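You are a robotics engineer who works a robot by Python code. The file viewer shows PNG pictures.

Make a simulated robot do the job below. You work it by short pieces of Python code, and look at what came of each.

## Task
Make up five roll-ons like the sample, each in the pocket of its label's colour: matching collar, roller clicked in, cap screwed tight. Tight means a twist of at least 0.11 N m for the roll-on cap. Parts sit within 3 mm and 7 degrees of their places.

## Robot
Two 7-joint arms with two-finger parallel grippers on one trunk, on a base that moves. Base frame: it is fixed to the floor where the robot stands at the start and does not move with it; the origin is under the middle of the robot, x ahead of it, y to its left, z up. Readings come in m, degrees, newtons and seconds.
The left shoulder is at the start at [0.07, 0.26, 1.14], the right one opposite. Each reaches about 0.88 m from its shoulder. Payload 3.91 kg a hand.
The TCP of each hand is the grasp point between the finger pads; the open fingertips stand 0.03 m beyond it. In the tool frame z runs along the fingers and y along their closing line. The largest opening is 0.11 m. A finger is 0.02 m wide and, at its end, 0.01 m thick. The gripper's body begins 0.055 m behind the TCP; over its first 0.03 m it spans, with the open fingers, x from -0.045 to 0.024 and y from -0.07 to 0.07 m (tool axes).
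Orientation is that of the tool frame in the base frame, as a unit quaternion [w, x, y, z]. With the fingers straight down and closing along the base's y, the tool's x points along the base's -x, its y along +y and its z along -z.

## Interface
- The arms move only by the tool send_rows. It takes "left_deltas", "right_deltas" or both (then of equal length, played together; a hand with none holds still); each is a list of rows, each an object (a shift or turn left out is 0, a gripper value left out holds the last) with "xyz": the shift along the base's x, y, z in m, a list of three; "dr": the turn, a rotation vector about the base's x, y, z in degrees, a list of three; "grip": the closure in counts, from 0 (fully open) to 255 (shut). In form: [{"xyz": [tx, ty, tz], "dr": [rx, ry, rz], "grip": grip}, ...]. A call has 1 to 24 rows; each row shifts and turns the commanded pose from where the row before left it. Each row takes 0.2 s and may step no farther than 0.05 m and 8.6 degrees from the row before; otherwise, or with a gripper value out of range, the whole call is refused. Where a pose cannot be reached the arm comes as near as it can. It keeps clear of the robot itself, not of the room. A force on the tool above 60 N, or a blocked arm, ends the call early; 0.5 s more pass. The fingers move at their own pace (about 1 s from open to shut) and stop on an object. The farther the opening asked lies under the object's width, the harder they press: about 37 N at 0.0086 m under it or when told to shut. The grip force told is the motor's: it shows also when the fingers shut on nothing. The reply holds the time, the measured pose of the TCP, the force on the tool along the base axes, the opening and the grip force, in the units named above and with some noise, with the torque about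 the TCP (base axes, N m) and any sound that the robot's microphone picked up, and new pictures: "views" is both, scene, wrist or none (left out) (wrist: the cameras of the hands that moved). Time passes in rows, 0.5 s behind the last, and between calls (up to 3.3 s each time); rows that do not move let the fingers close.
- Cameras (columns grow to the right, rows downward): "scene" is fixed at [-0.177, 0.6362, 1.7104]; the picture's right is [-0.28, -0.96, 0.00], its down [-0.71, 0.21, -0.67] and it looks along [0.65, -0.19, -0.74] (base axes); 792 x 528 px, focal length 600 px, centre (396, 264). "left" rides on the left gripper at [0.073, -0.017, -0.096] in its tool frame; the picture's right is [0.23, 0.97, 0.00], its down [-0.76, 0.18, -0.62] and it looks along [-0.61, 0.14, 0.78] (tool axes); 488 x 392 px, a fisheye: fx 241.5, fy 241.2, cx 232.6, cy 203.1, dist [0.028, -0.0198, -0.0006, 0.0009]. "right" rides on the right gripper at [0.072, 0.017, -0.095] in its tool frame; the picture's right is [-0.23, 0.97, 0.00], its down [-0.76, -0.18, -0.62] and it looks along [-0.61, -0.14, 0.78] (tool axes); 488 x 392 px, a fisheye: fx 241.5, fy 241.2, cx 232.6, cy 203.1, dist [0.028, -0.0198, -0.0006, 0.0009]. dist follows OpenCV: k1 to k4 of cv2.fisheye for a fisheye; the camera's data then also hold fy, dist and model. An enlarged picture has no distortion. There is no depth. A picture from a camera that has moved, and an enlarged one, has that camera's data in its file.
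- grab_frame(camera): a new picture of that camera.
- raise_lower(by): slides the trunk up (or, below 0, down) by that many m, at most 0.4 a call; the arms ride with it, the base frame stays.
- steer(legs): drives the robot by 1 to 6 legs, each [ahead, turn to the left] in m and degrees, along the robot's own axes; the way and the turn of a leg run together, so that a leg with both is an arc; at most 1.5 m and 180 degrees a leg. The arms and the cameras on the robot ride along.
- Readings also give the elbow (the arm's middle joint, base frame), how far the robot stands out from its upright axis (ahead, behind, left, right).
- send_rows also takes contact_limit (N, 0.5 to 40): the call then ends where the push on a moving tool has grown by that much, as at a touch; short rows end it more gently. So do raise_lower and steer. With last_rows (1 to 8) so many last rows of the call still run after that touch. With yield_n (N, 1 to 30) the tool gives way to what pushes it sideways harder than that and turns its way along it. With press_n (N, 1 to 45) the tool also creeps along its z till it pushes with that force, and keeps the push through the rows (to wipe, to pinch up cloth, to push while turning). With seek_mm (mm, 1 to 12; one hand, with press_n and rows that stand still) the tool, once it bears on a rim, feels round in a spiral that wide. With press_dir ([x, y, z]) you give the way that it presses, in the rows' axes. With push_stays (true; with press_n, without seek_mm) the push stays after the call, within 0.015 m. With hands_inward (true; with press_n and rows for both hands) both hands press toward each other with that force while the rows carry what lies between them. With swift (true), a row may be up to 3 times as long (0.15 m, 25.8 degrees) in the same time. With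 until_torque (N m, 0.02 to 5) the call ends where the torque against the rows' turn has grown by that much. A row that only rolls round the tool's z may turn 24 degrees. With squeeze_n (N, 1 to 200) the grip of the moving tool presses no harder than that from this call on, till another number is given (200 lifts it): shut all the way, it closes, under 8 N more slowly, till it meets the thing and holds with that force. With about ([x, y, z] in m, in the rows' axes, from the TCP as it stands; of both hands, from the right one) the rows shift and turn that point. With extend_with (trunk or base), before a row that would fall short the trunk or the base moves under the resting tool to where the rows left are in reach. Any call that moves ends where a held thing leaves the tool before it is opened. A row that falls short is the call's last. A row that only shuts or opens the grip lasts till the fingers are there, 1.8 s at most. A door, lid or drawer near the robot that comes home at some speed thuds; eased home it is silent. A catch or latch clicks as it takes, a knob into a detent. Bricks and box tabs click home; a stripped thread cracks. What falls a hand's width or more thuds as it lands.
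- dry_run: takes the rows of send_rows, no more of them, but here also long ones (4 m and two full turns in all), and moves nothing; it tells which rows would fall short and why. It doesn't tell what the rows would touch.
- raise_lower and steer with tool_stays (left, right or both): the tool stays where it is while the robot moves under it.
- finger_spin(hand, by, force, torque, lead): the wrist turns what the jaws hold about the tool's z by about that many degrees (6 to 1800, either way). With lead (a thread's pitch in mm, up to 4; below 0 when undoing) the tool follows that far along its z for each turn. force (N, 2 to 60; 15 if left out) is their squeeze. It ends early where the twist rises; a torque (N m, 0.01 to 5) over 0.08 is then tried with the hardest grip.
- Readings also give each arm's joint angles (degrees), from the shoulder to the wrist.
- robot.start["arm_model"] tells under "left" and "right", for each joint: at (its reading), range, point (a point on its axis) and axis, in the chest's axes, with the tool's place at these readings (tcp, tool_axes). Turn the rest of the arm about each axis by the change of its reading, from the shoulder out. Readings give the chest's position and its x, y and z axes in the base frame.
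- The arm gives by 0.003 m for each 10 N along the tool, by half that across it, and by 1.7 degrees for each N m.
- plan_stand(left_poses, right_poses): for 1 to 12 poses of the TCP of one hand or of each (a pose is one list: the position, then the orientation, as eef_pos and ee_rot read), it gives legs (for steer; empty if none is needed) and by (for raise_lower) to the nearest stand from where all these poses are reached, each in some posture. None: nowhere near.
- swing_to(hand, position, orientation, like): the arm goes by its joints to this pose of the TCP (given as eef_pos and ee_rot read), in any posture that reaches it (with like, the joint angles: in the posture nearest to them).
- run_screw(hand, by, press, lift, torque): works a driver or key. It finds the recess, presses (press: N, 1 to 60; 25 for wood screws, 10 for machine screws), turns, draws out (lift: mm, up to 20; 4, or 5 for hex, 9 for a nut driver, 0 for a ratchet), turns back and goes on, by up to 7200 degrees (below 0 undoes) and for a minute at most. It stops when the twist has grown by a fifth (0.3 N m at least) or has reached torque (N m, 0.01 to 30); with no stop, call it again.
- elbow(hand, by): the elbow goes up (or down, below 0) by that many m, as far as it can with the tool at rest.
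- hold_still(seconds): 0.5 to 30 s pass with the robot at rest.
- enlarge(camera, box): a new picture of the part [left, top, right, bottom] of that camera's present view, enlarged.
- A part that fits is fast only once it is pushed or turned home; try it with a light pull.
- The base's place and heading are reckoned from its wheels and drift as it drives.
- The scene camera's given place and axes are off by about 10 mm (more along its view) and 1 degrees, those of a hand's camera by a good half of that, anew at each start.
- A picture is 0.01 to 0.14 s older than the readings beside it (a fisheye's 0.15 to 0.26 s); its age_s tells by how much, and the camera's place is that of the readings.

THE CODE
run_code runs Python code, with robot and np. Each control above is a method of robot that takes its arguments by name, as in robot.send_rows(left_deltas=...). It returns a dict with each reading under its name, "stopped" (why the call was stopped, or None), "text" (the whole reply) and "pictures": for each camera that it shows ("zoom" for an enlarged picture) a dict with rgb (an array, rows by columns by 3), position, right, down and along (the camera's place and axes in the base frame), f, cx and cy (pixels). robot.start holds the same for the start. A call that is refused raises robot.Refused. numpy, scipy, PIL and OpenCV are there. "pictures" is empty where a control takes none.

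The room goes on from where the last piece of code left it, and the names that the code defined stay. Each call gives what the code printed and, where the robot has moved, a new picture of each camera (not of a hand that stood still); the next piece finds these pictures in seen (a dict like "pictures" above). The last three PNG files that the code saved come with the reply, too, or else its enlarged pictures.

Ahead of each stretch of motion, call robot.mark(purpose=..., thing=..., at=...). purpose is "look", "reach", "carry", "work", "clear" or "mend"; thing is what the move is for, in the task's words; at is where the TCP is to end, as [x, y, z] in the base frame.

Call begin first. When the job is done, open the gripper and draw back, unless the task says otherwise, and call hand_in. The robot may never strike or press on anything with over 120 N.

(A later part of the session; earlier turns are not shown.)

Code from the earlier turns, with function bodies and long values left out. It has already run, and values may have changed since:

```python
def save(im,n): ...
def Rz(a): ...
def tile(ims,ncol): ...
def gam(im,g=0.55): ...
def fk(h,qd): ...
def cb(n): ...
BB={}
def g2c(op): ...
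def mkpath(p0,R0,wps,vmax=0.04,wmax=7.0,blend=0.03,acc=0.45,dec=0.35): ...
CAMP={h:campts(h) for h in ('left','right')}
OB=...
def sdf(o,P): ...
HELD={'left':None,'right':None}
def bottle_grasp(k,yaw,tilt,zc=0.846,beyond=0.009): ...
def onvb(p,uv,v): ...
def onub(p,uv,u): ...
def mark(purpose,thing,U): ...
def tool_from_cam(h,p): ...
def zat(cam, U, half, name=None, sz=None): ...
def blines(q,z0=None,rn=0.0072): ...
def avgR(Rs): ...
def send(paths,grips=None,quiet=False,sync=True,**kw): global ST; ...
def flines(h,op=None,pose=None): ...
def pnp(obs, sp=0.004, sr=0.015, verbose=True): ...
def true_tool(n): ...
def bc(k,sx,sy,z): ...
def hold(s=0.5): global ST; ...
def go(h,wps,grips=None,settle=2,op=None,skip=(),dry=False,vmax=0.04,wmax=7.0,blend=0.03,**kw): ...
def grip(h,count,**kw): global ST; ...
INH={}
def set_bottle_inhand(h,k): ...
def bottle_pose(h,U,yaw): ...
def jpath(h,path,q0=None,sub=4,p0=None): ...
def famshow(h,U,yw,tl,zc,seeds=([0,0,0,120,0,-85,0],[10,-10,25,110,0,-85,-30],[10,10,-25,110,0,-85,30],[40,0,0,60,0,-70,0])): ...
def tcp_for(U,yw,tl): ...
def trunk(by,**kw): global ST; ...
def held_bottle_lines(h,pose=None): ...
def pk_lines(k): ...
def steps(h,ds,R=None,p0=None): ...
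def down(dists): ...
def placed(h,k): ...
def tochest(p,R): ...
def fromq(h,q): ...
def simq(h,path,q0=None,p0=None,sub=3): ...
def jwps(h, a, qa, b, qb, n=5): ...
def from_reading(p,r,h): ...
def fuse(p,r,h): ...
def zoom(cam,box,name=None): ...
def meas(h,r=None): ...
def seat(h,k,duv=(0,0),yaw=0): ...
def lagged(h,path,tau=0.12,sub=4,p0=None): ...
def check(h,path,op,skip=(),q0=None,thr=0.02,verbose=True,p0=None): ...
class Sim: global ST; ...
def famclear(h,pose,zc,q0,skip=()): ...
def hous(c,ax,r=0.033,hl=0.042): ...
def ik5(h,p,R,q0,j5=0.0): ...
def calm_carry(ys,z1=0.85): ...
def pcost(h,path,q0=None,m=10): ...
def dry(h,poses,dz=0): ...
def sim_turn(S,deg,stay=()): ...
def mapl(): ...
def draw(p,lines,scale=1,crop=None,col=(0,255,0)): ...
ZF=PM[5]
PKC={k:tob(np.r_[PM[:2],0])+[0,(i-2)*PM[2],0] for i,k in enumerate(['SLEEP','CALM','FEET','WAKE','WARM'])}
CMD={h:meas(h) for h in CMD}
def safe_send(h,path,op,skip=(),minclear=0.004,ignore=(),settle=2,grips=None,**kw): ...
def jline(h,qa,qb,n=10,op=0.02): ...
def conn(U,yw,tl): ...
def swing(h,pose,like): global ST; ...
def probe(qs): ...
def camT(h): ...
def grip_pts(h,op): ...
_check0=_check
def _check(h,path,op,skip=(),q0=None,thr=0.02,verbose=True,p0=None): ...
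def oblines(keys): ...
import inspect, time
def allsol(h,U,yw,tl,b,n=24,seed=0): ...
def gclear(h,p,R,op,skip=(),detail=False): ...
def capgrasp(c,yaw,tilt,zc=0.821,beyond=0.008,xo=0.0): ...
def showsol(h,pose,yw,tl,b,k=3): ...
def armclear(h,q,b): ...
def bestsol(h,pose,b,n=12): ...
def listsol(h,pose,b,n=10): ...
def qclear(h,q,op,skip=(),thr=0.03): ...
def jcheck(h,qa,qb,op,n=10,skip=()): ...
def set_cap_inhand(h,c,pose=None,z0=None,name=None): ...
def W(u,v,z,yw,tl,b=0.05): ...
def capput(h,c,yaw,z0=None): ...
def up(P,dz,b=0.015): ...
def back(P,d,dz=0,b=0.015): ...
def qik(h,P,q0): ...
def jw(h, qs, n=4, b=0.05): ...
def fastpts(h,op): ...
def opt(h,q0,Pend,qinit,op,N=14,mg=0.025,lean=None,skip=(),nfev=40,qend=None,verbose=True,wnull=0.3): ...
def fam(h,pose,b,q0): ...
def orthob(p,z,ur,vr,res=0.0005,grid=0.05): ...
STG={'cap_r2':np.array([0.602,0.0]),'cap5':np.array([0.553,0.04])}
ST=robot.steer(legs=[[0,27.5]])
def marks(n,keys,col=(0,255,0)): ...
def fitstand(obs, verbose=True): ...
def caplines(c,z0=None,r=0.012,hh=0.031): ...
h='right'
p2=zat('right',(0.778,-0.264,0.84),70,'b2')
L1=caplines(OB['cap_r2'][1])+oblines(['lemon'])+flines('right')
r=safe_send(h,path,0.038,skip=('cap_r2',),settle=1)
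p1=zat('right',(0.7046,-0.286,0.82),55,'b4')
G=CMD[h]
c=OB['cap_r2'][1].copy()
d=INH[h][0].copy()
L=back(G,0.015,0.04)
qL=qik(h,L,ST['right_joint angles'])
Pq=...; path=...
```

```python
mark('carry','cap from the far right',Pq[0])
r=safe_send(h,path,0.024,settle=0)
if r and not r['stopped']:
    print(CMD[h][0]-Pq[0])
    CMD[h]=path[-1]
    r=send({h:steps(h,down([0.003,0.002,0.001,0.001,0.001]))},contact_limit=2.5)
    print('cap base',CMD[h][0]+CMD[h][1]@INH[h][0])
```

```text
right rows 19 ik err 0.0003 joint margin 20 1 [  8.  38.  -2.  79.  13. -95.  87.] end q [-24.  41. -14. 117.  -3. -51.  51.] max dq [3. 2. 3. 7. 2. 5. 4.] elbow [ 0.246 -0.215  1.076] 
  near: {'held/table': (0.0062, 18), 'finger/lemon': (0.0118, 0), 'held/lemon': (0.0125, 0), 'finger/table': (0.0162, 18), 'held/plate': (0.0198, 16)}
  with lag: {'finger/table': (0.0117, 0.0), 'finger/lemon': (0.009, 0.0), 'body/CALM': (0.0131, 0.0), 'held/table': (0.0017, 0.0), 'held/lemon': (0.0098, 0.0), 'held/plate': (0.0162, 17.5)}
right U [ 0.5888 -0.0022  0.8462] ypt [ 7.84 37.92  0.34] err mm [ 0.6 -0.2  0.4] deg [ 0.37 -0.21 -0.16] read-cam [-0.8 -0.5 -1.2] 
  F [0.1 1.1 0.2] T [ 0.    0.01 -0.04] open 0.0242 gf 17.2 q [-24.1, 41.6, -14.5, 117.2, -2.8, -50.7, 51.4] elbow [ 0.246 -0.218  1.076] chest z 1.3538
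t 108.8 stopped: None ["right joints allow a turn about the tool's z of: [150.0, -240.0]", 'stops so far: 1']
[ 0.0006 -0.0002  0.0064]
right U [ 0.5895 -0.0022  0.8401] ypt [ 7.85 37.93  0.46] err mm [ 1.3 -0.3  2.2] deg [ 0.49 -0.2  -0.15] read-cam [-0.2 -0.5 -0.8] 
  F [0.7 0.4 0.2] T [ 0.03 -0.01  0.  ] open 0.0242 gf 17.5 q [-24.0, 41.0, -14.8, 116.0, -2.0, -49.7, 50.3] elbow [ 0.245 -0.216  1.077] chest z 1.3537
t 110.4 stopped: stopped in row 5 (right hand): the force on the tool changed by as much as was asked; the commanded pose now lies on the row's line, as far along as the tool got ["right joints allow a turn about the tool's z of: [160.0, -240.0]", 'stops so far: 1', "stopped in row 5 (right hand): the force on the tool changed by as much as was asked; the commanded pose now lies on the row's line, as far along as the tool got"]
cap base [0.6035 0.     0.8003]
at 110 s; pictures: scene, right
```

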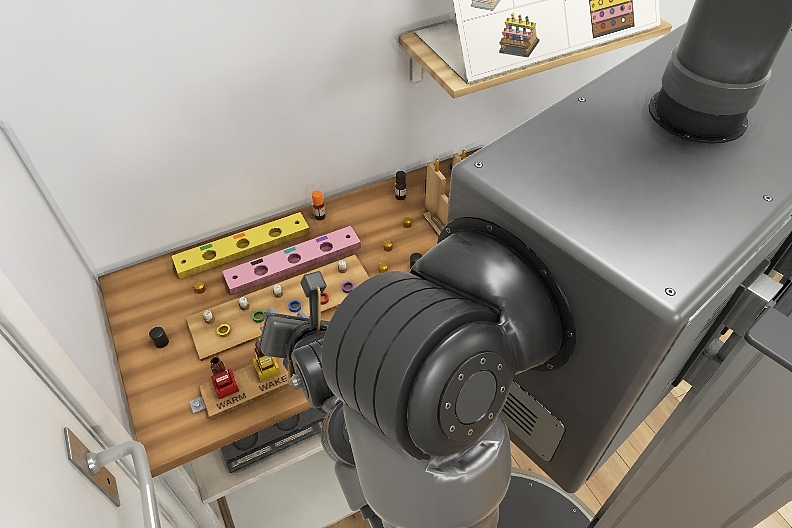

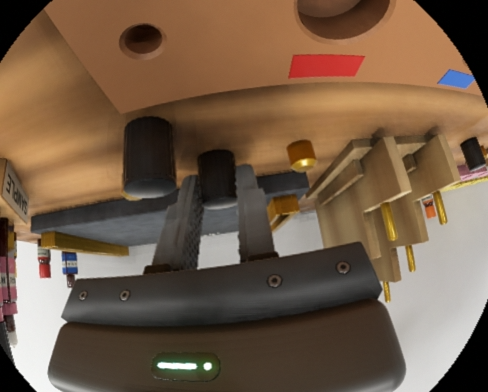

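```python
HELD[h]=None; OB['capA']=('c',np.array([0.6035,0.0]),0.0125,0.831)
L=up(CMD[h],0.04,0.02); qL=qik(h,L,ST['right_joint angles'])
G=capgrasp(OB['cap5'][1],95,45,0.822,0.007); qG=qik(h,G,[43,5,63,34,-37,-91,-89]); pre=back(G,0.045,0.008); qp=qik(h,pre,qG)
wps,Q=opt(h,qL,pre,[[10,20,10,100,0,-70,-20],[30,2,50,75,-30,-93,-70],qp],0.036,N=16,mg=0.022,nfev=80,qend=qp)
path=mkpath(*CMD[h],[L]+wps,wmax=7); check(h,path,0.036); print(simq(h,path)[::2].round(0)); print(dry(h,path[1::2]))
```

```text
opt cost 58.8 in 10.2s
    [-21.  40. -13. 119.   8. -49.  31.] [ 0.638 -0.007  0.892] [13. 48. -9.] clr 0.024 viol 0.0
    [-12.  35. -17. 111.  20. -51.   9.] [ 0.694 -0.01   0.891] [ 13.  51. -20.] clr 0.022 viol 0.0
    [  0.  32. -20. 101.  20. -61.   1.] [ 0.748 -0.014  0.882] [ 15.  43. -28.] clr 0.022 viol 1.0
    [  9.  23.  -6.  94.   0. -77.  -7.] [ 0.776 -0.018  0.884] [ 24.  24. -26.] clr 0.022 viol 0.0
    [ 17.   9.  24.  87. -20. -85. -28.] [ 0.789 -0.025  0.881] [ 36.  15. -15.] clr 0.022 viol 0.0
    [ 30.   1.  54.  77. -37. -93. -51.] [ 0.795 -0.023  0.88 ] [52. 22. -3.] clr 0.022 viol 0.0
    [  42.    0.   73.   65.  -45. -104.  -71.] [0.8   0.019 0.893] [72. 34.  2.] clr 0.022 viol 0.0
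    [  45.    4.   72.   42.  -46. -103.  -84.] [0.802 0.097 0.878] [95. 45. -0.] clr 0.002 viol 0.0
right rows 24 ik err 0.0003 joint margin 8 20 [  44.    2.   77.   55.  -55. -107.  -70.] end q [  45.    6.   72.   38.  -52. -102.  -78.] max dq [ 7.  6. 12.  7. 10.  7. 13.] elbow [0.551 0.045 1.097] 
  near: {'finger/capA': (0.0054, 0), 'finger/frR2': (0.0128, 23), 'body/back': (0.0131, 23)}
  with lag: {'finger/table': (0.0117, 0.0), 'finger/plate': (0.0171, 0.0), 'finger/cap_r1': (0.0183, 0.0), 'finger/chanL': (0.0187, 21.5), 'self/camera': (-1.0, 18.5)}
[[ -24.   43.  -14.  119.   -5.  -52.   53.]
 [ -23.   43.  -13.  121.    2.  -51.   42.]
 [ -16.   37.  -16.  114.   16.  -50.   18.]
 [  -2.   34.  -21.  103.   21.  -59.    4.]
 [   6.   29.  -13.   97.    4.  -72.    2.]
 [  12.   17.    8.   91.  -15.  -81.  -10.]
 [  19.    7.   30.   85.  -31.  -85.  -26.]
 [  28.    3.   50.   78.  -42.  -91.  -41.]
 [  36.    1.   65.   71.  -49.  -97.  -53.]
 [  41.    1.   74.   64.  -53. -103.  -63.]
 [  44.    2.   77.   55.  -55. -107.  -70.]
 [  45.    5.   73.   41.  -53. -103.  -76.]]
every row is in reach
at 110 s; pictures: scene
```

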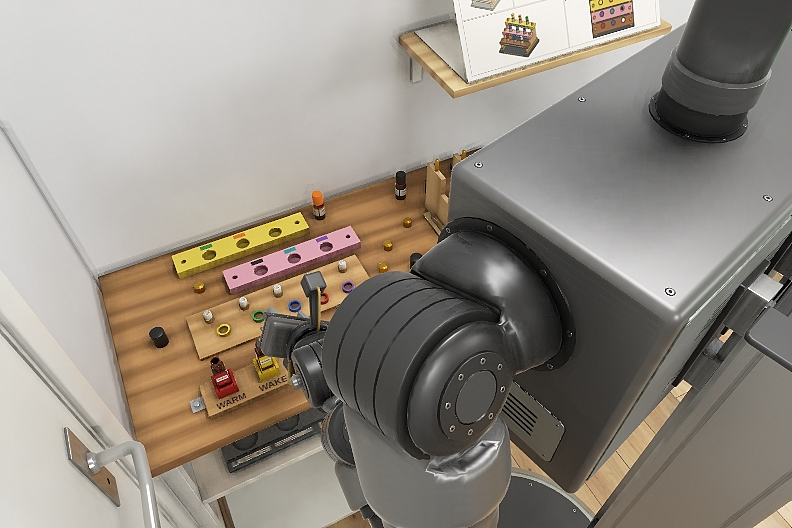

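```python
def camgap(h,q):
    p,R,pts,axs=fk(h,q); C=CAMP[h].mean(0)@R.T+p
    a,b=pts[3],pts[4]; t=np.clip((C-a)@(b-a)/((b-a)@(b-a)),0,1); return np.linalg.norm(C-a-t*(b-a))
for j7 in (-80,-55,-30,-15,0,25,60): print(j7,[round(camgap('left',[0,0,0,120,0,j6,j7]),3) for j6 in (-90,-100,-103,-114)])
Qs=simq(h,path); print([round(camgap(h,q),3) for q in Qs])
```

```text
-80 [np.float64(0.12), np.float64(0.111), np.float64(0.108), np.float64(0.099)]
-55 [np.float64(0.1), np.float64(0.089), np.float64(0.086), np.float64(0.075)]
-30 [np.float64(0.085), np.float64(0.072), np.float64(0.068), np.float64(0.051)]
-15 [np.float64(0.082), np.float64(0.068), np.float64(0.063), np.float64(0.044)]
0 [np.float64(0.084), np.float64(0.07), np.float64(0.066), np.float64(0.049)]
25 [np.float64(0.097), np.float64(0.086), np.float64(0.083), np.float64(0.071)]
60 [np.float64(0.126), np.float64(0.117), np.float64(0.114), np.float64(0.105)]
[np.float64(0.156), np.float64(0.155), np.float64(0.15), np.float64(0.145), np.float64(0.14), np.float64(0.134), np.float64(0.126), np.float64(0.117), np.float64(0.108), np.float64(0.1), np.float64(0.094), np.float64(0.091), np.float64(0.089), np.float64(0.089), np.float64(0.089), np.float64(0.09), np.float64(0.091), np.float64(0.092), np.float64(0.093), np.float64(0.095), np.float64(0.097), np.float64(0.102), np.float64(0.107), np.float64(0.11)]
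at 110 s; pictures: none, as the robot has not moved
```

```python
def _check(h,path,op,skip=(),q0=None,thr=0.02,verbose=True,p0=None):
    q,w=_check0(h,path,op,skip,q0,thr,verbose,p0); Q=simq(h,path,q0,p0)
    g=np.array([camgap(h,qq) for qq in Q])
    if g.min()<0.074:
        w[('self','camera')]=(-1,int(g.argmin()))
        if verbose: print('  CAMERA/FOREARM risk',Q[g.argmin()].round(0),g.min())
    if Q[:,1].min()<-7.5 and verbose: print('  CHEST risk',Q[Q[:,1].argmin()].round(0))
    if Q[:,1].min()<-7.5: w[('self','chest')]=(-1,int(Q[:,1].argmin()))
    return q,w
mark('clear','cap from the far right',L[0])
grip(h,g2c(0.037))
mark('reach','cap behind the frames',G[0])
r=safe_send(h,path,0.037,ignore=(('finger','capA'),),minclear=0.008)
```

```text
open 0.037 gf 0.0 F [ 0.1  1.  -0.1] ["right joints allow a turn about the tool's z of: [160.0, -240.0]", 'stops so far: 1']
right rows 24 ik err 0.0002 joint margin 9 20 [  44.    2.   77.   54.  -55. -106.  -70.] end q [  45.    6.   72.   38.  -52. -101.  -78.] max dq [ 7.  6. 12.  7. 10.  7. 13.] elbow [0.551 0.045 1.097] 
  near: {'finger/capA': (0.0059, 0), 'finger/frR2': (0.0123, 23), 'body/back': (0.0131, 23)}
  with lag: {'finger/table': (0.0117, 0.0), 'finger/plate': (0.017, 0.0), 'finger/cap_r1': (0.0184, 0.0), 'finger/chanL': (0.0186, 21.5)}
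right U [0.8033 0.0985 0.8783] ypt [95.26 44.95 -0.05] err mm [1.3 1.3 0.2] deg [-0.05 -0.05  0.26] read-cam [-0.6 -1.  -0.7] 
  F [ 0.5 -0.7  0.4] T [ 0.02  0.03 -0.01] open 0.037 gf 0.1 q [45.1, 6.4, 71.7, 37.8, -52.7, -101.4, -77.7] elbow [0.552 0.043 1.096] chest z 1.3538
t 117.0 stopped: None ["right joints allow a turn about the tool's z of: [70.0, -110.0]", 'stops so far: 1']
at 117 s; pictures: scene, right
```

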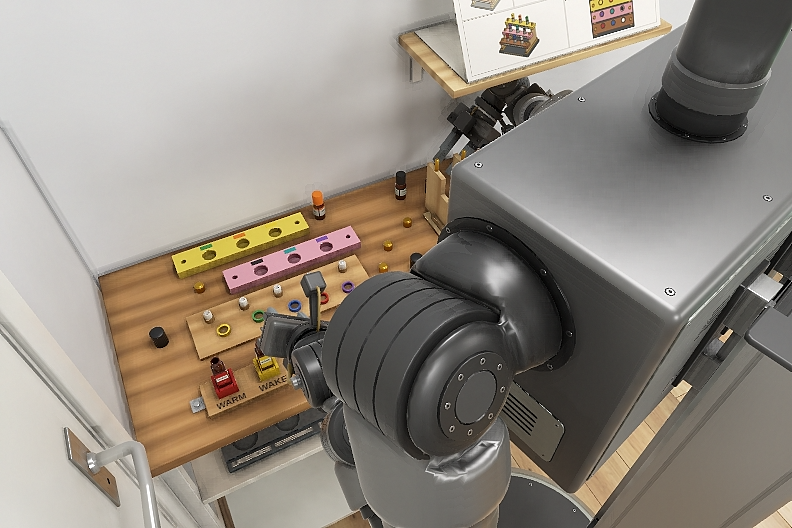

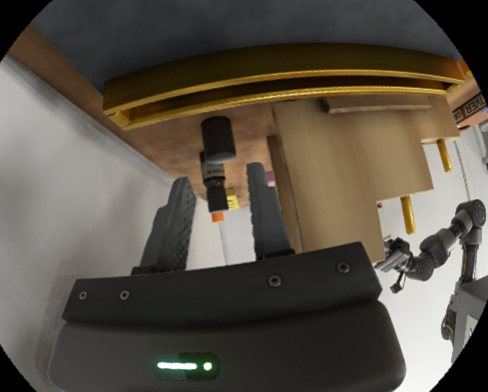

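```python
p1=zat('right',(0.79,0.145,0.84),70,'c1'); CMD[h]=meas(h)
p2=zat('right',(0.78,0.1,0.85),150,'c2')
L1=caplines(OB['cap5'][1],r=0.0125)+oblines(['frR2','geranium'])+flines('right')
save(tile([gam(draw(p1,L1,2),0.7),gam(draw(p2,L1+oblines(['chanL','plate']),2),0.7)],2),'o1.png')
```

```text
at 117 s; pictures: o1.png
```

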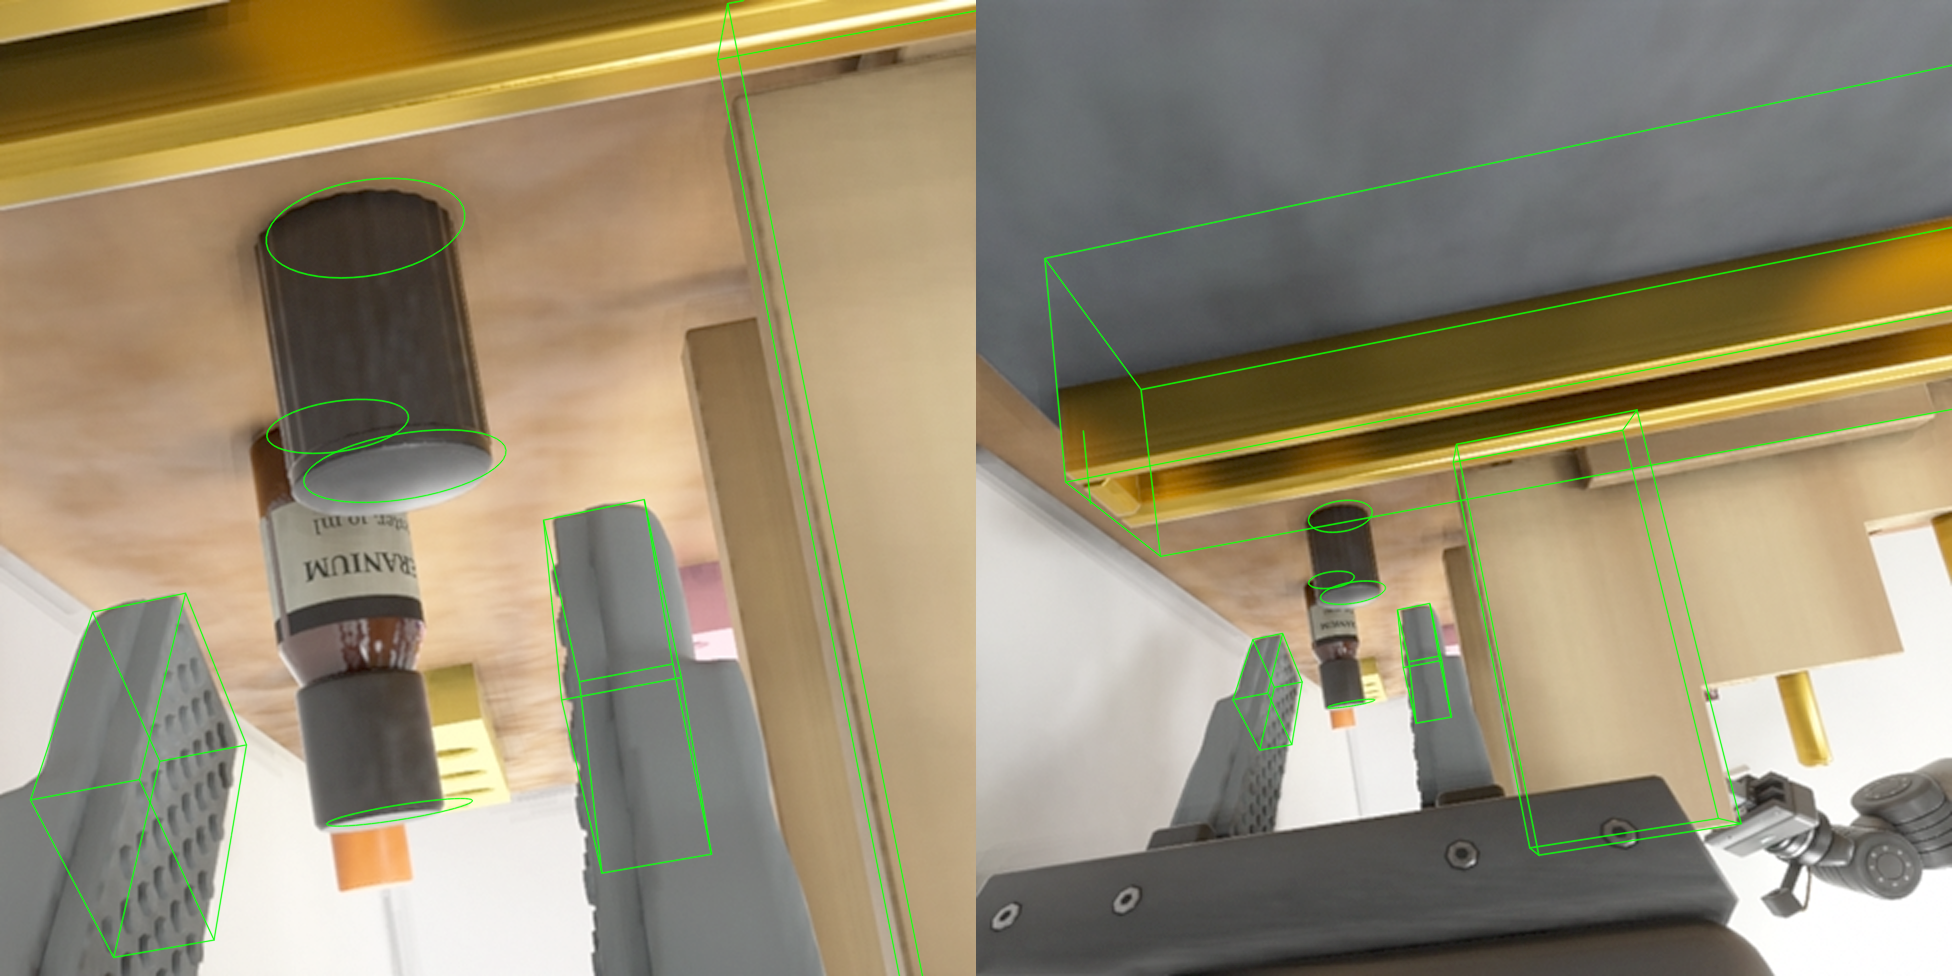

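```python
OB['cap5']=('c',np.array([0.7993,0.1460]),0.0125,0.831)
G=capgrasp(OB['cap5'][1],95,45,0.8225,0.007)
path=mkpath(*CMD[h],[back(G,0.018,0.002,0.01),G],vmax=0.02)
r=safe_send(h,path,0.037,skip=('cap5',),settle=1,contact_limit=5)
if r and not r['stopped']:
    grip(h,255,squeeze_n=20)
```

```text
right rows 5 ik err 0.0003 joint margin 16 0 [ 45.   7.  70.  36. -51. -99. -78.] end q [ 43.   7.  62.  29. -43. -88. -83.] max dq [1. 0. 3. 2. 3. 4. 2.] elbow [0.545 0.038 1.091] 
  near: {'body/frR2': (0.0077, 4), 'finger/frR2': (0.0107, 4), 'finger/table': (0.0107, 4), 'body/back': (0.0118, 0), 'cam/plate': (0.0152, 4), 'body/chanL': (0.02, 4)}
right U [0.7996 0.1291 0.8378] ypt [95.25 44.93 -0.  ] err mm [-1.1 -0.7 -0.9] deg [-0.07 -0.01  0.25] read-cam [-0.5 -0.6 -0.2] 
  F [0.  1.1 0. ] T [-0.02 -0.01  0.  ] open 0.037 gf 0.1 q [42.6, 7.5, 61.9, 29.5, -43.8, -88.6, -83.2] elbow [0.543 0.039 1.09 ] chest z 1.3538
t 119.5 stopped: None ["right joints allow a turn about the tool's z of: [340.0, -100.0]", 'stops so far: 1']
open 0.0242 gf 16.8 F [ 0.2 -0.6 -0.5] ["right joints allow a turn about the tool's z of: [340.0, -100.0]", 'stops so far: 1']
at 121 s; pictures: scene, right
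```

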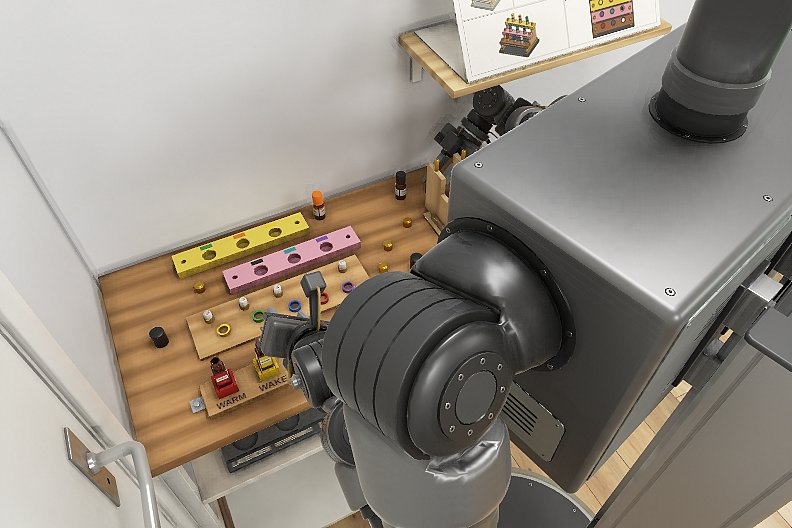

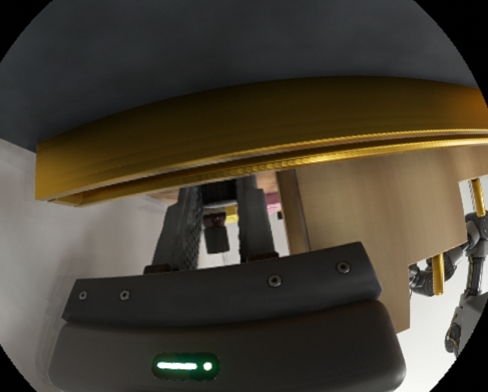

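```python
src=inspect.getsource(opt).replace("ex=[max(0,(-107+10*zone)-q[5])*1.0,","ex=[max(0,-107-q[5])*1.0+max(0,0.082-camgap(h,q))*1000,")
OPTSRC=src; exec(src)
CMD[h]=meas(h); G=CMD[h]; set_cap_inhand(h,OB['cap5'][1],name='cap5'); d=INH[h][0].copy(); d[1]=0; INH[h]=(d,INH[h][1]); print(INH[h])
L=back(G,0.04,0.012); qL=qik(h,L,ST['right_joint angles'])
Pq=capput(h,STG['cap5'],15); qP=qik(h,Pq,[-25,35,-15,116,0,-45,40]); H=up(Pq,0.035); qH=qik(h,H,qP); print(qP.round(0))
wps,Q=opt(h,qL,H,[[30,2,54,77,-37,-93,-51],[9,23,-6,94,0,-77,-7],[-12,35,-17,111,20,-51,9],qH],0.024,N=16,mg=0.022,nfev=80,qend=qH)
path=mkpath(*CMD[h],[L]+wps+[up(Pq,0.005)]); check(h,path,0.024); print(simq(h,path)[::2].round(0))
```

```text
(array([0.015 , 0.    , 0.0392]), np.float64(44.94))
[-33.  32. -16. 119.  12. -39.  27.]
opt cost 128.5 in 3.2s
    [  40.    6.   65.   59.  -48. -104.  -50.] [ 0.799 -0.008  0.886] [61. 26. 10.] clr 0.019 viol 1.0
    [ 27.   7.  48.  76. -40. -81. -39.] [ 0.819 -0.066  0.889] [ 43.  25. -11.] clr 0.022 viol 0.0
    [ 21.   8.  37.  83. -29. -79. -30.] [ 0.81  -0.065  0.89 ] [ 33.  23. -14.] clr 0.022 viol 0.0
    [ 15.  12.  21.  88. -16. -79. -18.] [ 0.799 -0.047  0.888] [ 24.  22. -17.] clr 0.022 viol 0.0
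    [  8.  22.  -1.  94.   1. -75.  -6.] [ 0.78  -0.029  0.886] [ 18.  27. -24.] clr 0.022 viol 0.0
    [ -4.  27. -12. 104.  16. -58.  -1.] [ 0.735 -0.01   0.884] [ 13.  45. -24.] clr 0.023 viol 1.0
    [-21.  27. -10. 118.  16. -47.   9.] [0.645 0.012 0.895] [ 12.  52. -13.] clr 0.022 viol 0.0
    [-35.  31. -11. 126.   8. -44.  27.] [0.537 0.036 0.873] [15. 45. -0.] clr 0.027 viol 0.0
right rows 26 ik err 0.0002 joint margin 8 4 [  45.    1.   75.   55.  -53. -107.  -62.] end q [-34.  26.  -8. 120.   4. -39.  24.] max dq [ 7.  6. 15.  7. 11.  8.  8.] elbow [ 0.151 -0.158  1.055] 
  near: {'held/table': (0.0052, 25), 'held/chanL': (0.0057, 6), 'body/back': (0.0134, 1), 'finger/table': (0.0152, 25), 'finger/brown': (0.0156, 25), 'j6/ledge': (0.016, 8), 'finger/frR2': (0.0173, 0), 'body/frR2': (0.0185, 0)}
  with lag: {'finger/table': (0.0115, 0.0), 'body/frR2': (0.0095, 0.0), 'cam/plate': (0.0161, 0.0), 'held/table': (0.0014, 0.0), 'finger/chanL': (0.0183, 6.5), 'held/capA': (0.0184, 23.5)}
[[  43.    7.   65.   32.  -47.  -93.  -80.]
 [  45.    4.   74.   45.  -54. -105.  -71.]
 [  45.    1.   75.   55.  -53. -107.  -62.]
 [  42.    4.   68.   59.  -49. -105.  -54.]
 [  37.    5.   62.   65.  -47.  -98.  -49.]
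 [  31.    6.   54.   72.  -44.  -86.  -43.]
 [  23.    7.   42.   81.  -33.  -79.  -34.]
 [  15.   12.   21.   88.  -15.  -79.  -20.]
 [   5.   23.   -4.   97.    5.  -72.   -6.]
 [  -5.   25.   -9.  105.   16.  -58.   -3.]
 [ -19.   24.   -6.  117.   13.  -49.    6.]
 [ -30.   26.   -6.  124.    7.  -45.   18.]
 [ -35.   27.   -8.  123.    4.  -42.   25.]]
at 121 s; pictures: none, as the robot has not moved
```

```python
L=back(G,0.035,0.022); qL=qik(h,L,ST['right_joint angles']); print(qL.round(0))
wps,Q=opt(h,qL,H,[[45,0,80,62,-50,-106,-70],[39,0,70,72,-45,-96,-58],[26,3,45,83,-33,-84,-42],[9,20,-3,94,0,-77,-10],[-12,33,-15,111,18,-51,7],qH],0.024,N=20,mg=0.021,nfev=100,qend=qH)
path=mkpath(*CMD[h],[L]+wps+[up(Pq,0.005)],vmax=0.036); check(h,path,0.024); print(simq(h,path)[::2].round(0))
```

```text
[  46.    6.   73.   38.  -56. -103.  -74.]
opt cost 45.6 in 6.5s
    [  46.   -0.   84.   61.  -63. -105.  -66.] [0.809 0.046 0.906] [76. 41. -4.] clr 0.018 viol 0.0
    [ 39.  -0.  74.  70. -59. -93. -57.] [0.813 0.002 0.899] [62. 35. -8.] clr 0.021 viol 0.0
    [ 29.   1.  54.  78. -48. -86. -46.] [ 0.809 -0.012  0.889] [ 54.  26. -10.] clr 0.021 viol 0.0
    [ 22.   3.  39.  84. -37. -83. -35.] [ 0.803 -0.013  0.888] [ 45.  22. -12.] clr 0.021 viol 0.0
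    [ 17.   7.  25.  88. -25. -81. -23.] [ 0.798 -0.01   0.888] [ 34.  21. -15.] clr 0.021 viol 0.0
    [ 11.  14.  10.  92. -11. -77. -12.] [ 0.789 -0.008  0.887] [ 24.  24. -19.] clr 0.021 viol 0.0
    [  4.  21.  -3.  98.   4. -68.  -4.] [ 0.77  -0.007  0.884] [ 16.  35. -22.] clr 0.021 viol 0.0
    [ -8.  22.  -6. 107.  14. -55.  -2.] [ 0.721 -0.001  0.889] [ 11.  48. -20.] clr 0.021 viol 0.3
    [-22.  22.  -4. 120.  10. -49.   8.] [0.637 0.015 0.896] [ 12.  51. -12.] clr 0.021 viol 0.0
    [-36.  26.  -5. 126.   1. -44.  26.] [0.537 0.036 0.873] [15. 45. -0.] clr 0.027 viol 0.0
right rows 25 ik err 0.0003 joint margin 9 3 [  46.    1.   82.   55.  -60. -106.  -70.] end q [-35.  21.  -2. 120.  -2. -39.  22.] max dq [ 7.  5. 10.  8.  9.  9.  7.] elbow [ 0.135 -0.134  1.046] 
  near: {'held/table': (0.0052, 24), 'body/back': (0.0134, 1), 'finger/table': (0.0152, 24), 'held/chanL': (0.0155, 20), 'finger/brown': (0.0156, 24), 'body/frR2': (0.016, 0), 'finger/frR2': (0.0173, 0), 'j6/ledge': (0.0183, 6)}
  with lag: {'finger/table': (0.0114, 0.0), 'body/frR2': (0.0093, 0.0), 'cam/plate': (0.0161, 0.0), 'held/table': (0.0014, 0.0), 'held/chanL': (0.0142, 21.25), 'held/capA': (0.0184, 22.5)}
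[[  43.    7.   65.   33.  -47.  -93.  -80.]
 [  46.    3.   78.   47.  -58. -105.  -73.]
 [  46.   -0.   84.   61.  -61. -105.  -68.]
 [  41.   -1.   78.   69.  -59.  -96.  -62.]
 [  32.    0.   59.   76.  -50.  -88.  -50.]
 [  23.    3.   41.   83.  -36.  -83.  -37.]
 [  16.    8.   23.   89.  -21.  -80.  -23.]
 [   8.   17.    4.   95.   -3.  -74.   -9.]
 [  -3.   21.   -4.  103.   11.  -60.   -5.]
 [ -15.   19.   -2.  114.   11.  -51.    0.]
 [ -26.   20.   -1.  122.    4.  -48.   11.]
 [ -35.   23.   -1.  125.   -2.  -45.   23.]
 [ -35.   21.   -2.  120.   -2.  -39.   22.]]
at 121 s; pictures: none, as the robot has not moved
```

```python
mark('carry','cap from behind the frames',Pq[0])
r=safe_send(h,path,0.024,settle=0)
if r and not r['stopped']:
    print(CMD[h][0]-Pq[0])
    CMD[h]=path[-1]
    r=send({h:steps(h,down([0.003,0.0015,0.001,0.001,0.001]))},contact_limit=2.5)
    print('cap base',CMD[h][0]+CMD[h][1]@INH[h][0])
```

```text
right rows 25 ik err 0.0003 joint margin 9 3 [  46.    1.   82.   55.  -60. -106.  -70.] end q [-35.  21.  -2. 120.  -2. -39.  22.] max dq [ 7.  5. 10.  8.  9.  9.  7.] elbow [ 0.135 -0.134  1.046] 
  near: {'held/table': (0.0052, 24), 'body/back': (0.0134, 1), 'finger/table': (0.0152, 24), 'held/chanL': (0.0155, 20), 'finger/brown': (0.0156, 24), 'body/frR2': (0.016, 0), 'finger/frR2': (0.0173, 0), 'j6/ledge': (0.0183, 6)}
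  with lag: {'finger/table': (0.0114, 0.0), 'body/frR2': (0.0093, 0.0), 'cam/plate': (0.0161, 0.0), 'held/table': (0.0014, 0.0), 'held/chanL': (0.0142, 21.25), 'held/capA': (0.0184, 22.5)}
right U [0.5356 0.0357 0.8421] ypt [14.85 44.96 -0.19] err mm [-0.9  0.1 -1.3] deg [-0.18 -0.07 -0.15] read-cam [ 0.1 -0.6 -1.1] 
  F [0.5 0.4 0.8] T [-0.   -0.02 -0.03] open 0.0239 gf 17.8 q [-35.2, 21.4, -3.0, 120.1, -0.5, -39.3, 21.8] elbow [ 0.135 -0.133  1.048] chest z 1.3538
t 126.5 stopped: None ["right joints allow a turn about the tool's z of: [160.0, -200.0]", 'stops so far: 1']
[-0.0009  0.0001  0.0037]
right U [0.5366 0.0353 0.8383] ypt [14.87 44.93 -0.19] err mm [ 0.1 -0.2  2.4] deg [-0.19 -0.03 -0.13] read-cam [-0.4 -0.7  0.1] 
  F [0.8 0.1 0. ] T [-0.01  0.    0.01] open 0.0239 gf 18.1 q [-34.9, 21.2, -3.1, 119.0, -0.4, -38.5, 21.7] elbow [ 0.133 -0.136  1.046] chest z 1.3538
t 127.8 stopped: stopped in row 4 (right hand): the force on the tool changed by as much as was asked; the commanded pose now lies on the row's line, as far along as the tool got ["right joints allow a turn about the tool's z of: [160.0, -200.0]", 'stops so far: 1', "stopped in row 4 (right hand): the force on the tool changed by as much as was asked; the commanded pose now lies on the row's line, as far along as the tool got"]
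cap base [0.5531 0.0396 0.8   ]
at 128 s; pictures: scene, right
```

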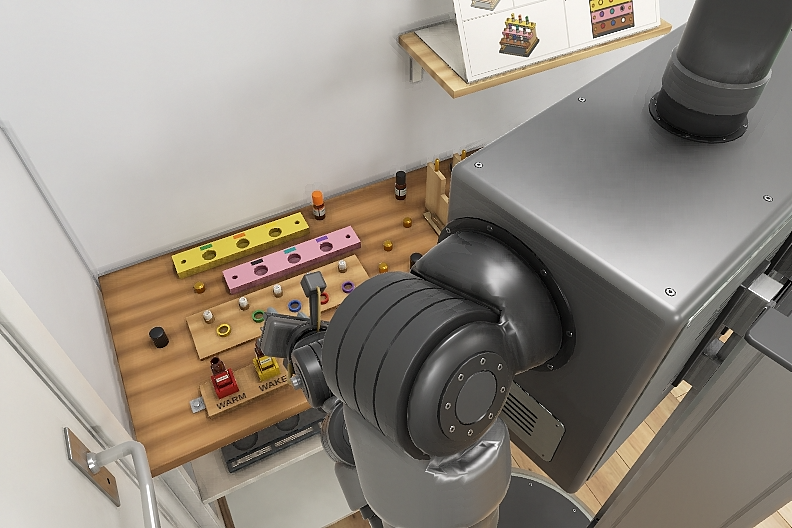

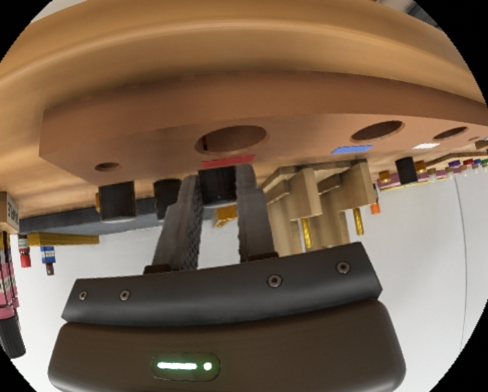

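```python
HELD[h]=None; OB['capB']=('c',np.array([0.5531,0.0396]),0.0125,0.831)
BB['CALM']=np.array([0.7810,-0.2642,31.8])
save(tile([gam(draw(cb('b2'),blines(BB['CALM']),2),0.7),gam(draw(cb('b3'),blines(BB['CALM']),2),0.7)],2),'o1.png')
with Sim() as S:
    L=up(CMD[h],0.04,0.02); qL=qik(h,L,ST['right_joint angles'])
    G=bottle_grasp('CALM',-58.2,38,0.848,0.009); qG=qik(h,G,[21,40,-9,70,-15,-76,92]); dv=Rz(np.radians(-58.2))@[1,0,0]; pre=(G[0]-0.045*dv+[0,0,0.02],G[1],0.015); qp=qik(h,pre,qG)
    wps,Q=opt(h,qL,pre,[[-10,40,0,105,0,-60,65],qp],0.036,N=12,mg=0.025,nfev=60,qend=qp)
    S.run(h,[L]+wps+[G],0.036,skip=('CALM',))
    set_bottle_inhand(h,'CALM')
    L=(G[0]-0.012*dv+[0,0,0.035],G[1],0.015); qL=qik(h,L,ST['right_joint angles'])
    Pq=bottle_pose(h,[PKC['CALM'][0],PKC['CALM'][1],ZF],90); qP=qik(h,Pq,[40,16,-70,100,-45,-33,60]); H=up(Pq,0.035); qH=qik(h,H,qP); print(qP.round(0),gclear(h,*Pq,0.036,detail=True))
    for init in ([[-5,40,0,100,0,-60,70],[-22,40,-10,125,0,-55,50],[0,35,-45,120,-30,-45,50]],[[5,39,-12,102,2,-65,79],[12,37,-22,115,-12,-65,70],[20,30,-45,117,-34,-55,60]]):
        wps,Q=opt(h,qL,H,init+[qH],0.02,N=20,mg=0.022,nfev=80,qend=qH,lean=12)
        path=mkpath(*CMD[h],[L]+wps); check(h,path,0.02)
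```

```text
opt cost 19.7 in 5.7s
    [-31.  29.   2. 123.  -7. -47.  41.] [ 0.588 -0.006  0.888] [ 6. 46.  3.] clr 0.031 viol 0.0
    [-25.  32.   6. 118. -12. -50.  54.] [ 0.637 -0.048  0.894] [-3. 45.  5.] clr 0.025 viol 0.0
    [-18.  34.   9. 111. -17. -53.  64.] [ 0.683 -0.093  0.897] [-14.  45.   7.] clr 0.025 viol 0.0
    [-11.  33.  11. 104. -17. -59.  69.] [ 0.719 -0.139  0.898] [-27.  43.   8.] clr 0.025 viol 0.3
    [ -4.  34.   9.  96. -11. -70.  71.] [ 0.741 -0.179  0.898] [-42.  40.   5.] clr 0.025 viol 0.0
    [  4.  37.   1.  85.  -3. -79.  76.] [ 0.75  -0.215  0.885] [-58.  38.   0.] clr 0.015 viol 0.0
right rows 16 ik err 0.0002 joint margin 18 1 [-35.  24.  -1. 126.  -3. -45.  28.] end q [  9.  37.   1.  73.  -4. -70.  74.] max dq [4. 3. 3. 6. 4. 5. 9.] elbow [ 0.405 -0.16   1.062] 
  near: {'finger/capB': (0.0054, 0), 'finger/chanR': (0.0156, 13), 'finger/patch': (0.0181, 15)}
  with lag: {'finger/table': (0.0115, 0.0), 'finger/brown': (0.0118, 0.0), 'finger/capB': (0.0035, 1.25), 'finger/chanR': (0.0141, 14.0)}
in hand [0.0295 0.     0.0588] 38.0
[ 40.  13. -74.  93. -45. -36.  55.] [('body/neckSLEEP', np.float64(0.0101)), ('finger/pkCALM', np.float64(0.0136)), ('finger/neckSLEEP', np.float64(0.0212)), ('finger/inSLEEP', np.float64(0.0291))]
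opt cost 85.6 in 14.8s
    [ -4.  48.  -7.  98.   1. -65.  73.] [ 0.764 -0.192  0.931] [-35.  50.   1.] clr 0.022 viol 0.1
    [ -7.  51. -16. 105.   3. -57.  66.] [ 0.744 -0.117  0.921] [-15.  50.  -2.] clr 0.032 viol 0.5
    [ -9.  54. -24. 113.   5. -53.  56.] [ 0.699 -0.044  0.913] [ 4. 48. -7.] clr 0.024 viol 0.2
    [-10.  60. -30. 124.  -2. -49.  50.] [0.639 0.015 0.927] [ 27.  45. -11.] clr 0.022 viol 0.3
    [ -5.  62. -37. 130. -17. -47.  46.] [0.574 0.078 0.927] [ 51.  39. -12.] clr 0.021 viol 0.7
    [  6.  49. -46. 128. -29. -45.  51.] [0.535 0.19  0.913] [62. 41. -2.] clr 0.030 viol 0.0
    [ 19.  40. -52. 124. -43. -43.  68.] [0.534 0.267 0.923] [65. 42.  6.] clr 0.046 viol 0.0
    [ 36.  30. -59. 118. -64. -44.  88.] [0.551 0.325 0.941] [69. 36.  6.] clr 0.038 viol 0.0
    [ 44.  18. -65. 107. -70. -46.  88.] [0.567 0.392 0.941] [75. 32. -0.] clr 0.021 viol 0.0
    [ 40.  13. -69.  98. -54. -39.  61.] [0.522 0.457 0.912] [90. 38.  0.] clr 0.006 viol 0.0
right rows 30 ik err 0.0003 joint margin 10 25 [ 40.  20. -58. 110. -74. -46.  89.] end q [ 37.  12. -63.  98. -57. -41.  58.] max dq [10.  7.  4.  7. 12.  3. 12.] elbow [0.513 0.056 1.061] 
  near: {'held/frR0': (0.0091, 18), 'held/pkCALM': (0.0138, 29), 'held/inSLEEP': (0.016, 26), 'held/table': (0.0169, 0), 'held/chanR': (0.0186, 3), 'held/frL0': (0.0188, 19), 'j6/ledge': (0.0191, 1), 'held/pegR0': (0.0191, 18), 'held/neckSLEEP': (0.0198, 26)}
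  with lag: {'held/table': (0.0017, 0.0), 'held/pegR0': (0.0152, 19.0), 'held/frL0': (0.0149, 20.5), 'held/inSLEEP': (0.0103, 27.5), 'finger/neckSLEEP': (0.0182, 27.0), 'held/neckSLEEP': (0.0159, 27.25)}
opt cost 95.4 in 5.7s
    [ -7.  40.  10.  94. -10. -59.  68.] [ 0.758 -0.224  0.922] [-36.  47.   5.] clr 0.023 viol 0.0
    [ -9.  42.   4. 101.  -7. -55.  61.] [ 0.755 -0.17   0.931] [-21.  50.   0.] clr 0.022 viol 0.3
    [ -4.  39.  -8. 105.  -1. -58.  53.] [ 0.763 -0.07   0.925] [-12.  50.  -0.] clr 0.037 viol 0.7
    [  3.  36. -17. 110.  -9. -55.  49.] [0.762 0.059 0.948] [ 9. 52. -1.] clr 0.022 viol 2.0
    [ 14.  31. -24. 114. -29. -55.  52.] [0.735 0.205 0.982] [32. 53. -1.] clr 0.022 viol 3.1
    [ 15.  27. -30. 115. -39. -53.  57.] [0.675 0.275 0.967] [44. 50.  2.] clr 0.053 viol 0.4
    [ 17.  24. -35. 115. -46. -49.  59.] [0.622 0.329 0.958] [56. 49.  4.] clr 0.074 viol 0.0
    [ 21.  20. -41. 111. -52. -44.  59.] [0.58  0.378 0.951] [69. 49.  5.] clr 0.037 viol 0.1
    [ 26.  15. -47. 105. -57. -41.  57.] [0.548 0.421 0.934] [79. 46.  5.] clr 0.021 viol 0.0
    [ 31.   9. -54.  97. -63. -44.  53.] [0.522 0.457 0.912] [90. 38.  0.] clr 0.006 viol 0.0
right rows 28 ik err 0.0003 joint margin 18 27 [ 30.   8. -52.  97. -64. -45.  52.] end q [ 30.   8. -52.  97. -64. -45.  52.] max dq [4. 3. 5. 6. 7. 5. 3.] elbow [0.477 0.068 1.036] 
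  near: {'held/frL2': (0.0046, 15), 'finger/pegR2': (0.0097, 13), 'finger/frR2': (0.0128, 13), 'finger/pegL2': (0.0134, 15), 'held/pkCALM': (0.0138, 27), 'held/frR2': (0.0168, 14), 'held/table': (0.017, 0), 'j6/ledge': (0.0188, 2)}
  with lag: {'held/table': (0.0017, 0.0), 'finger/pegR2': (0.0084, 14.5), 'held/frR2': (0.0123, 14.75), 'finger/frL2': (0.0179, 15.75), 'finger/pegL2': (0.0111, 16.0), 'held/frL2': (0.0028, 16.25)}
at 128 s; pictures: o1.png
```

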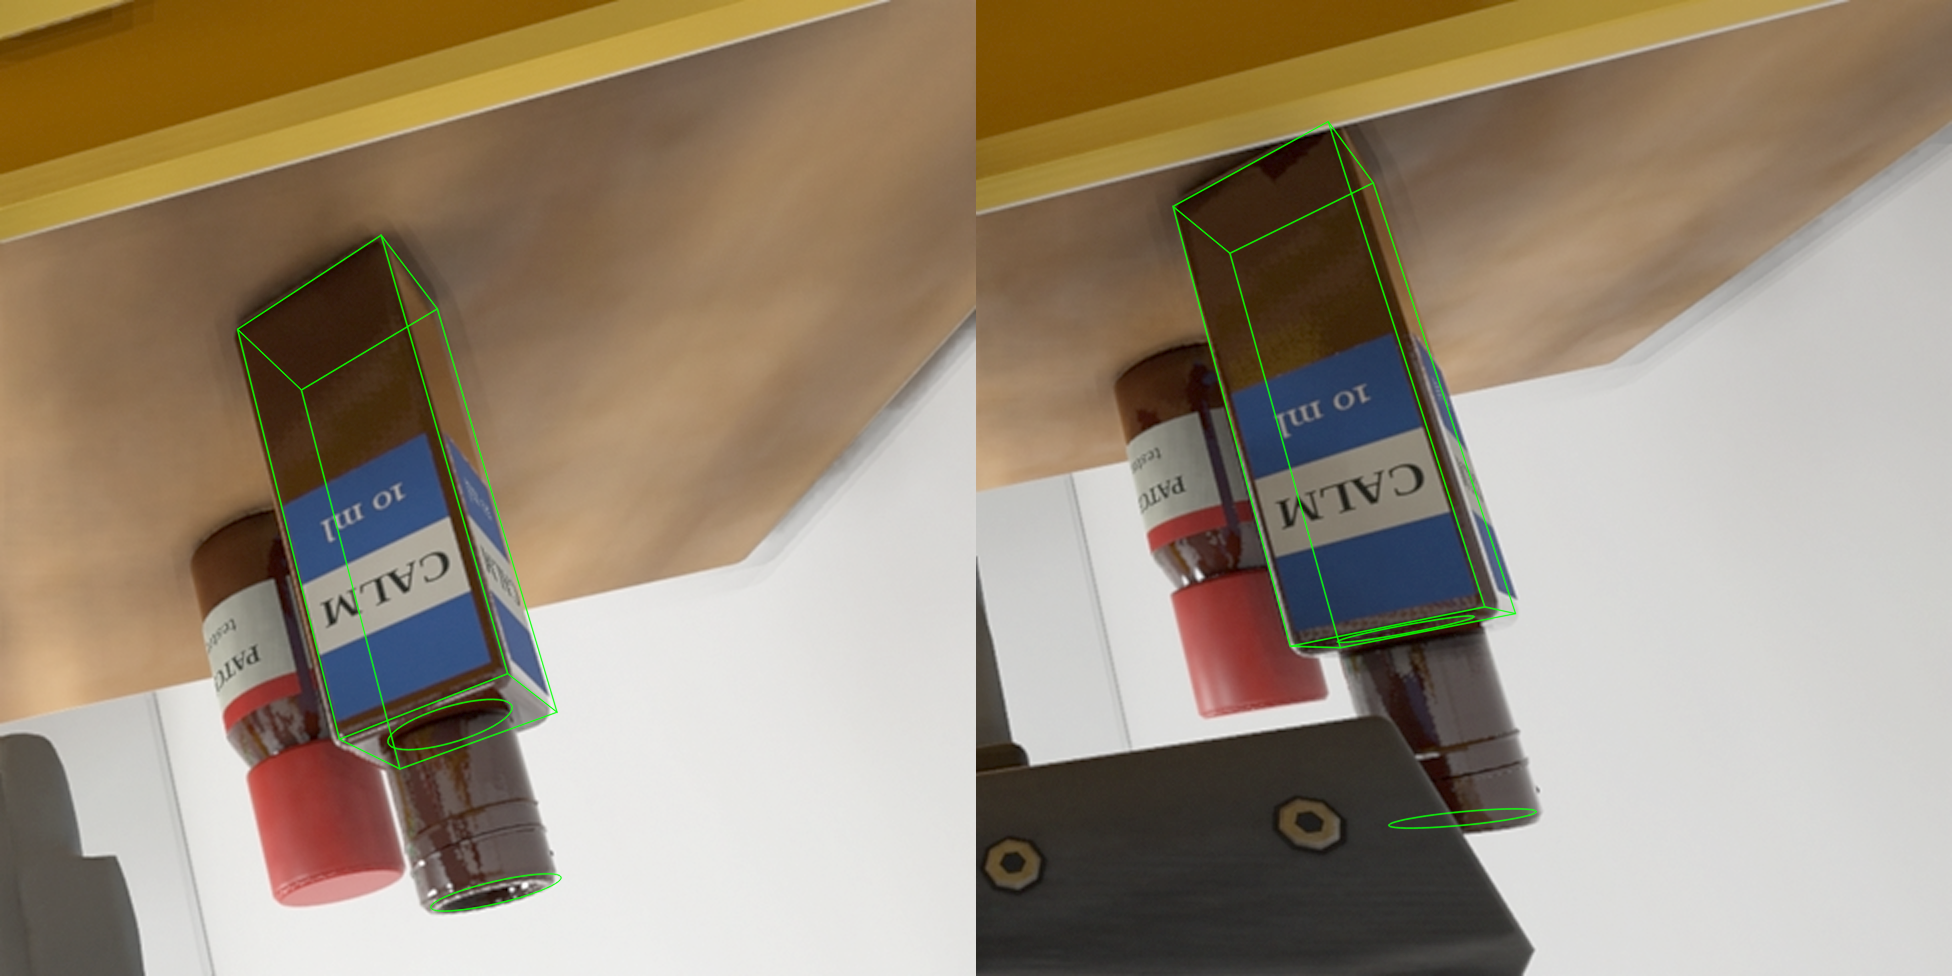

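```python
OB['CALM']=('c',BB['CALM'][:2].copy(),0.0141,0.883)
L=up(CMD[h],0.046,0.015); qL=qik(h,L,ST['right_joint angles'])
G=bottle_grasp('CALM',-58.2,38,0.848,0.009); qG=qik(h,G,[21,40,-9,70,-15,-76,92]); dv=Rz(np.radians(-58.2))@[1,0,0]; pre=(G[0]-0.042*dv+[0,0,0.022],G[1],0.015); qp=qik(h,pre,qG)
wps,Q=opt(h,qL,pre,[[-10,40,0,105,0,-60,65],qp],0.036,N=12,mg=0.025,nfev=60,qend=qp,verbose=False)
path=mkpath(*CMD[h],[L]+wps); q,w=check(h,path,0.037)
if min(v[0] for v in w.values())>0.003:
    mark('clear','cap from behind the frames',L[0]); grip(h,g2c(0.037))
    mark('reach','CALM bottle',G[0])
    r=safe_send(h,path,0.037,minclear=0.003)
```

```text
right rows 15 ik err 0.0002 joint margin 17 1 [-36.  24.  -1. 127.  -3. -46.  27.] end q [  5.  37.   1.  85.  -3. -79.  76.] max dq [4. 3. 3. 5. 3. 5. 9.] elbow [ 0.383 -0.163  1.055] 
  near: {'finger/capB': (0.0059, 0), 'finger/chanR': (0.0171, 14), 'finger/CALM': (0.0199, 14)}
  with lag: {'finger/table': (0.0115, 0.0), 'finger/brown': (0.0117, 0.0)}
open 0.0371 gf 0.0 F [-0.   0.7 -0.1] ["right joints allow a turn about the tool's z of: [160.0, -200.0]", 'stops so far: 1']
right rows 15 ik err 0.0003 joint margin 17 1 [-36.  24.  -1. 127.  -3. -46.  27.] end q [  5.  37.   1.  85.  -3. -79.  76.] max dq [4. 3. 3. 5. 3. 5. 9.] elbow [ 0.383 -0.163  1.055] 
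  near: {'finger/capB': (0.0059, 0), 'finger/chanR': (0.0171, 14), 'finger/CALM': (0.0199, 14)}
  with lag: {'finger/table': (0.0115, 0.0), 'finger/brown': (0.0117, 0.0)}
right U [ 0.7517 -0.2168  0.8858] ypt [-58.32  38.14   0.02] err mm [-0.3  0.7 -0.7] deg [-0.11 -0.09 -0.12] read-cam [-0.1  0.1 -0.2] 
  F [-0.3  1.5 -0.2] T [-0.04  0.01 -0.02] open 0.0371 gf 0.0 q [4.4, 36.6, 1.3, 85.3, -1.0, -78.7, 73.8] elbow [ 0.378 -0.162  1.05 ] chest z 1.3538
t 132.1 stopped: None ["right joints allow a turn about the tool's z of: [280.0, -350.0]", 'stops so far: 1']
at 132 s; pictures: scene, right
```

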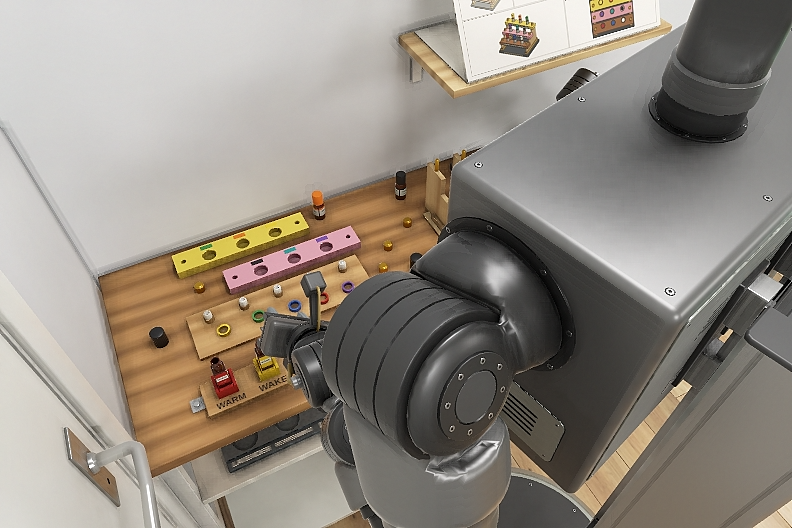

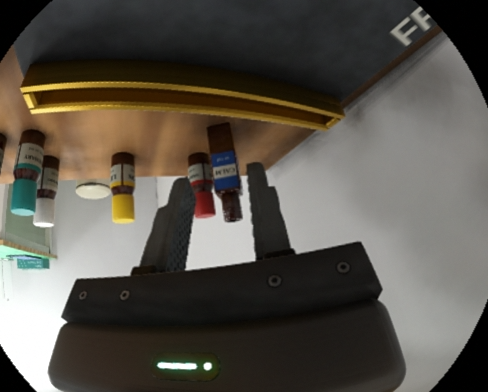

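```python
p1=zat('right',(0.781,-0.264,0.842),58,'d1'); CMD[h]=meas(h)
save(tile([gam(draw(p1,blines(BB['CALM'])+flines('right'),2),0.6),gam(draw(p1,[],2),0.6)],2),'o1.png')
```

```text
at 132 s; pictures: o1.png
```

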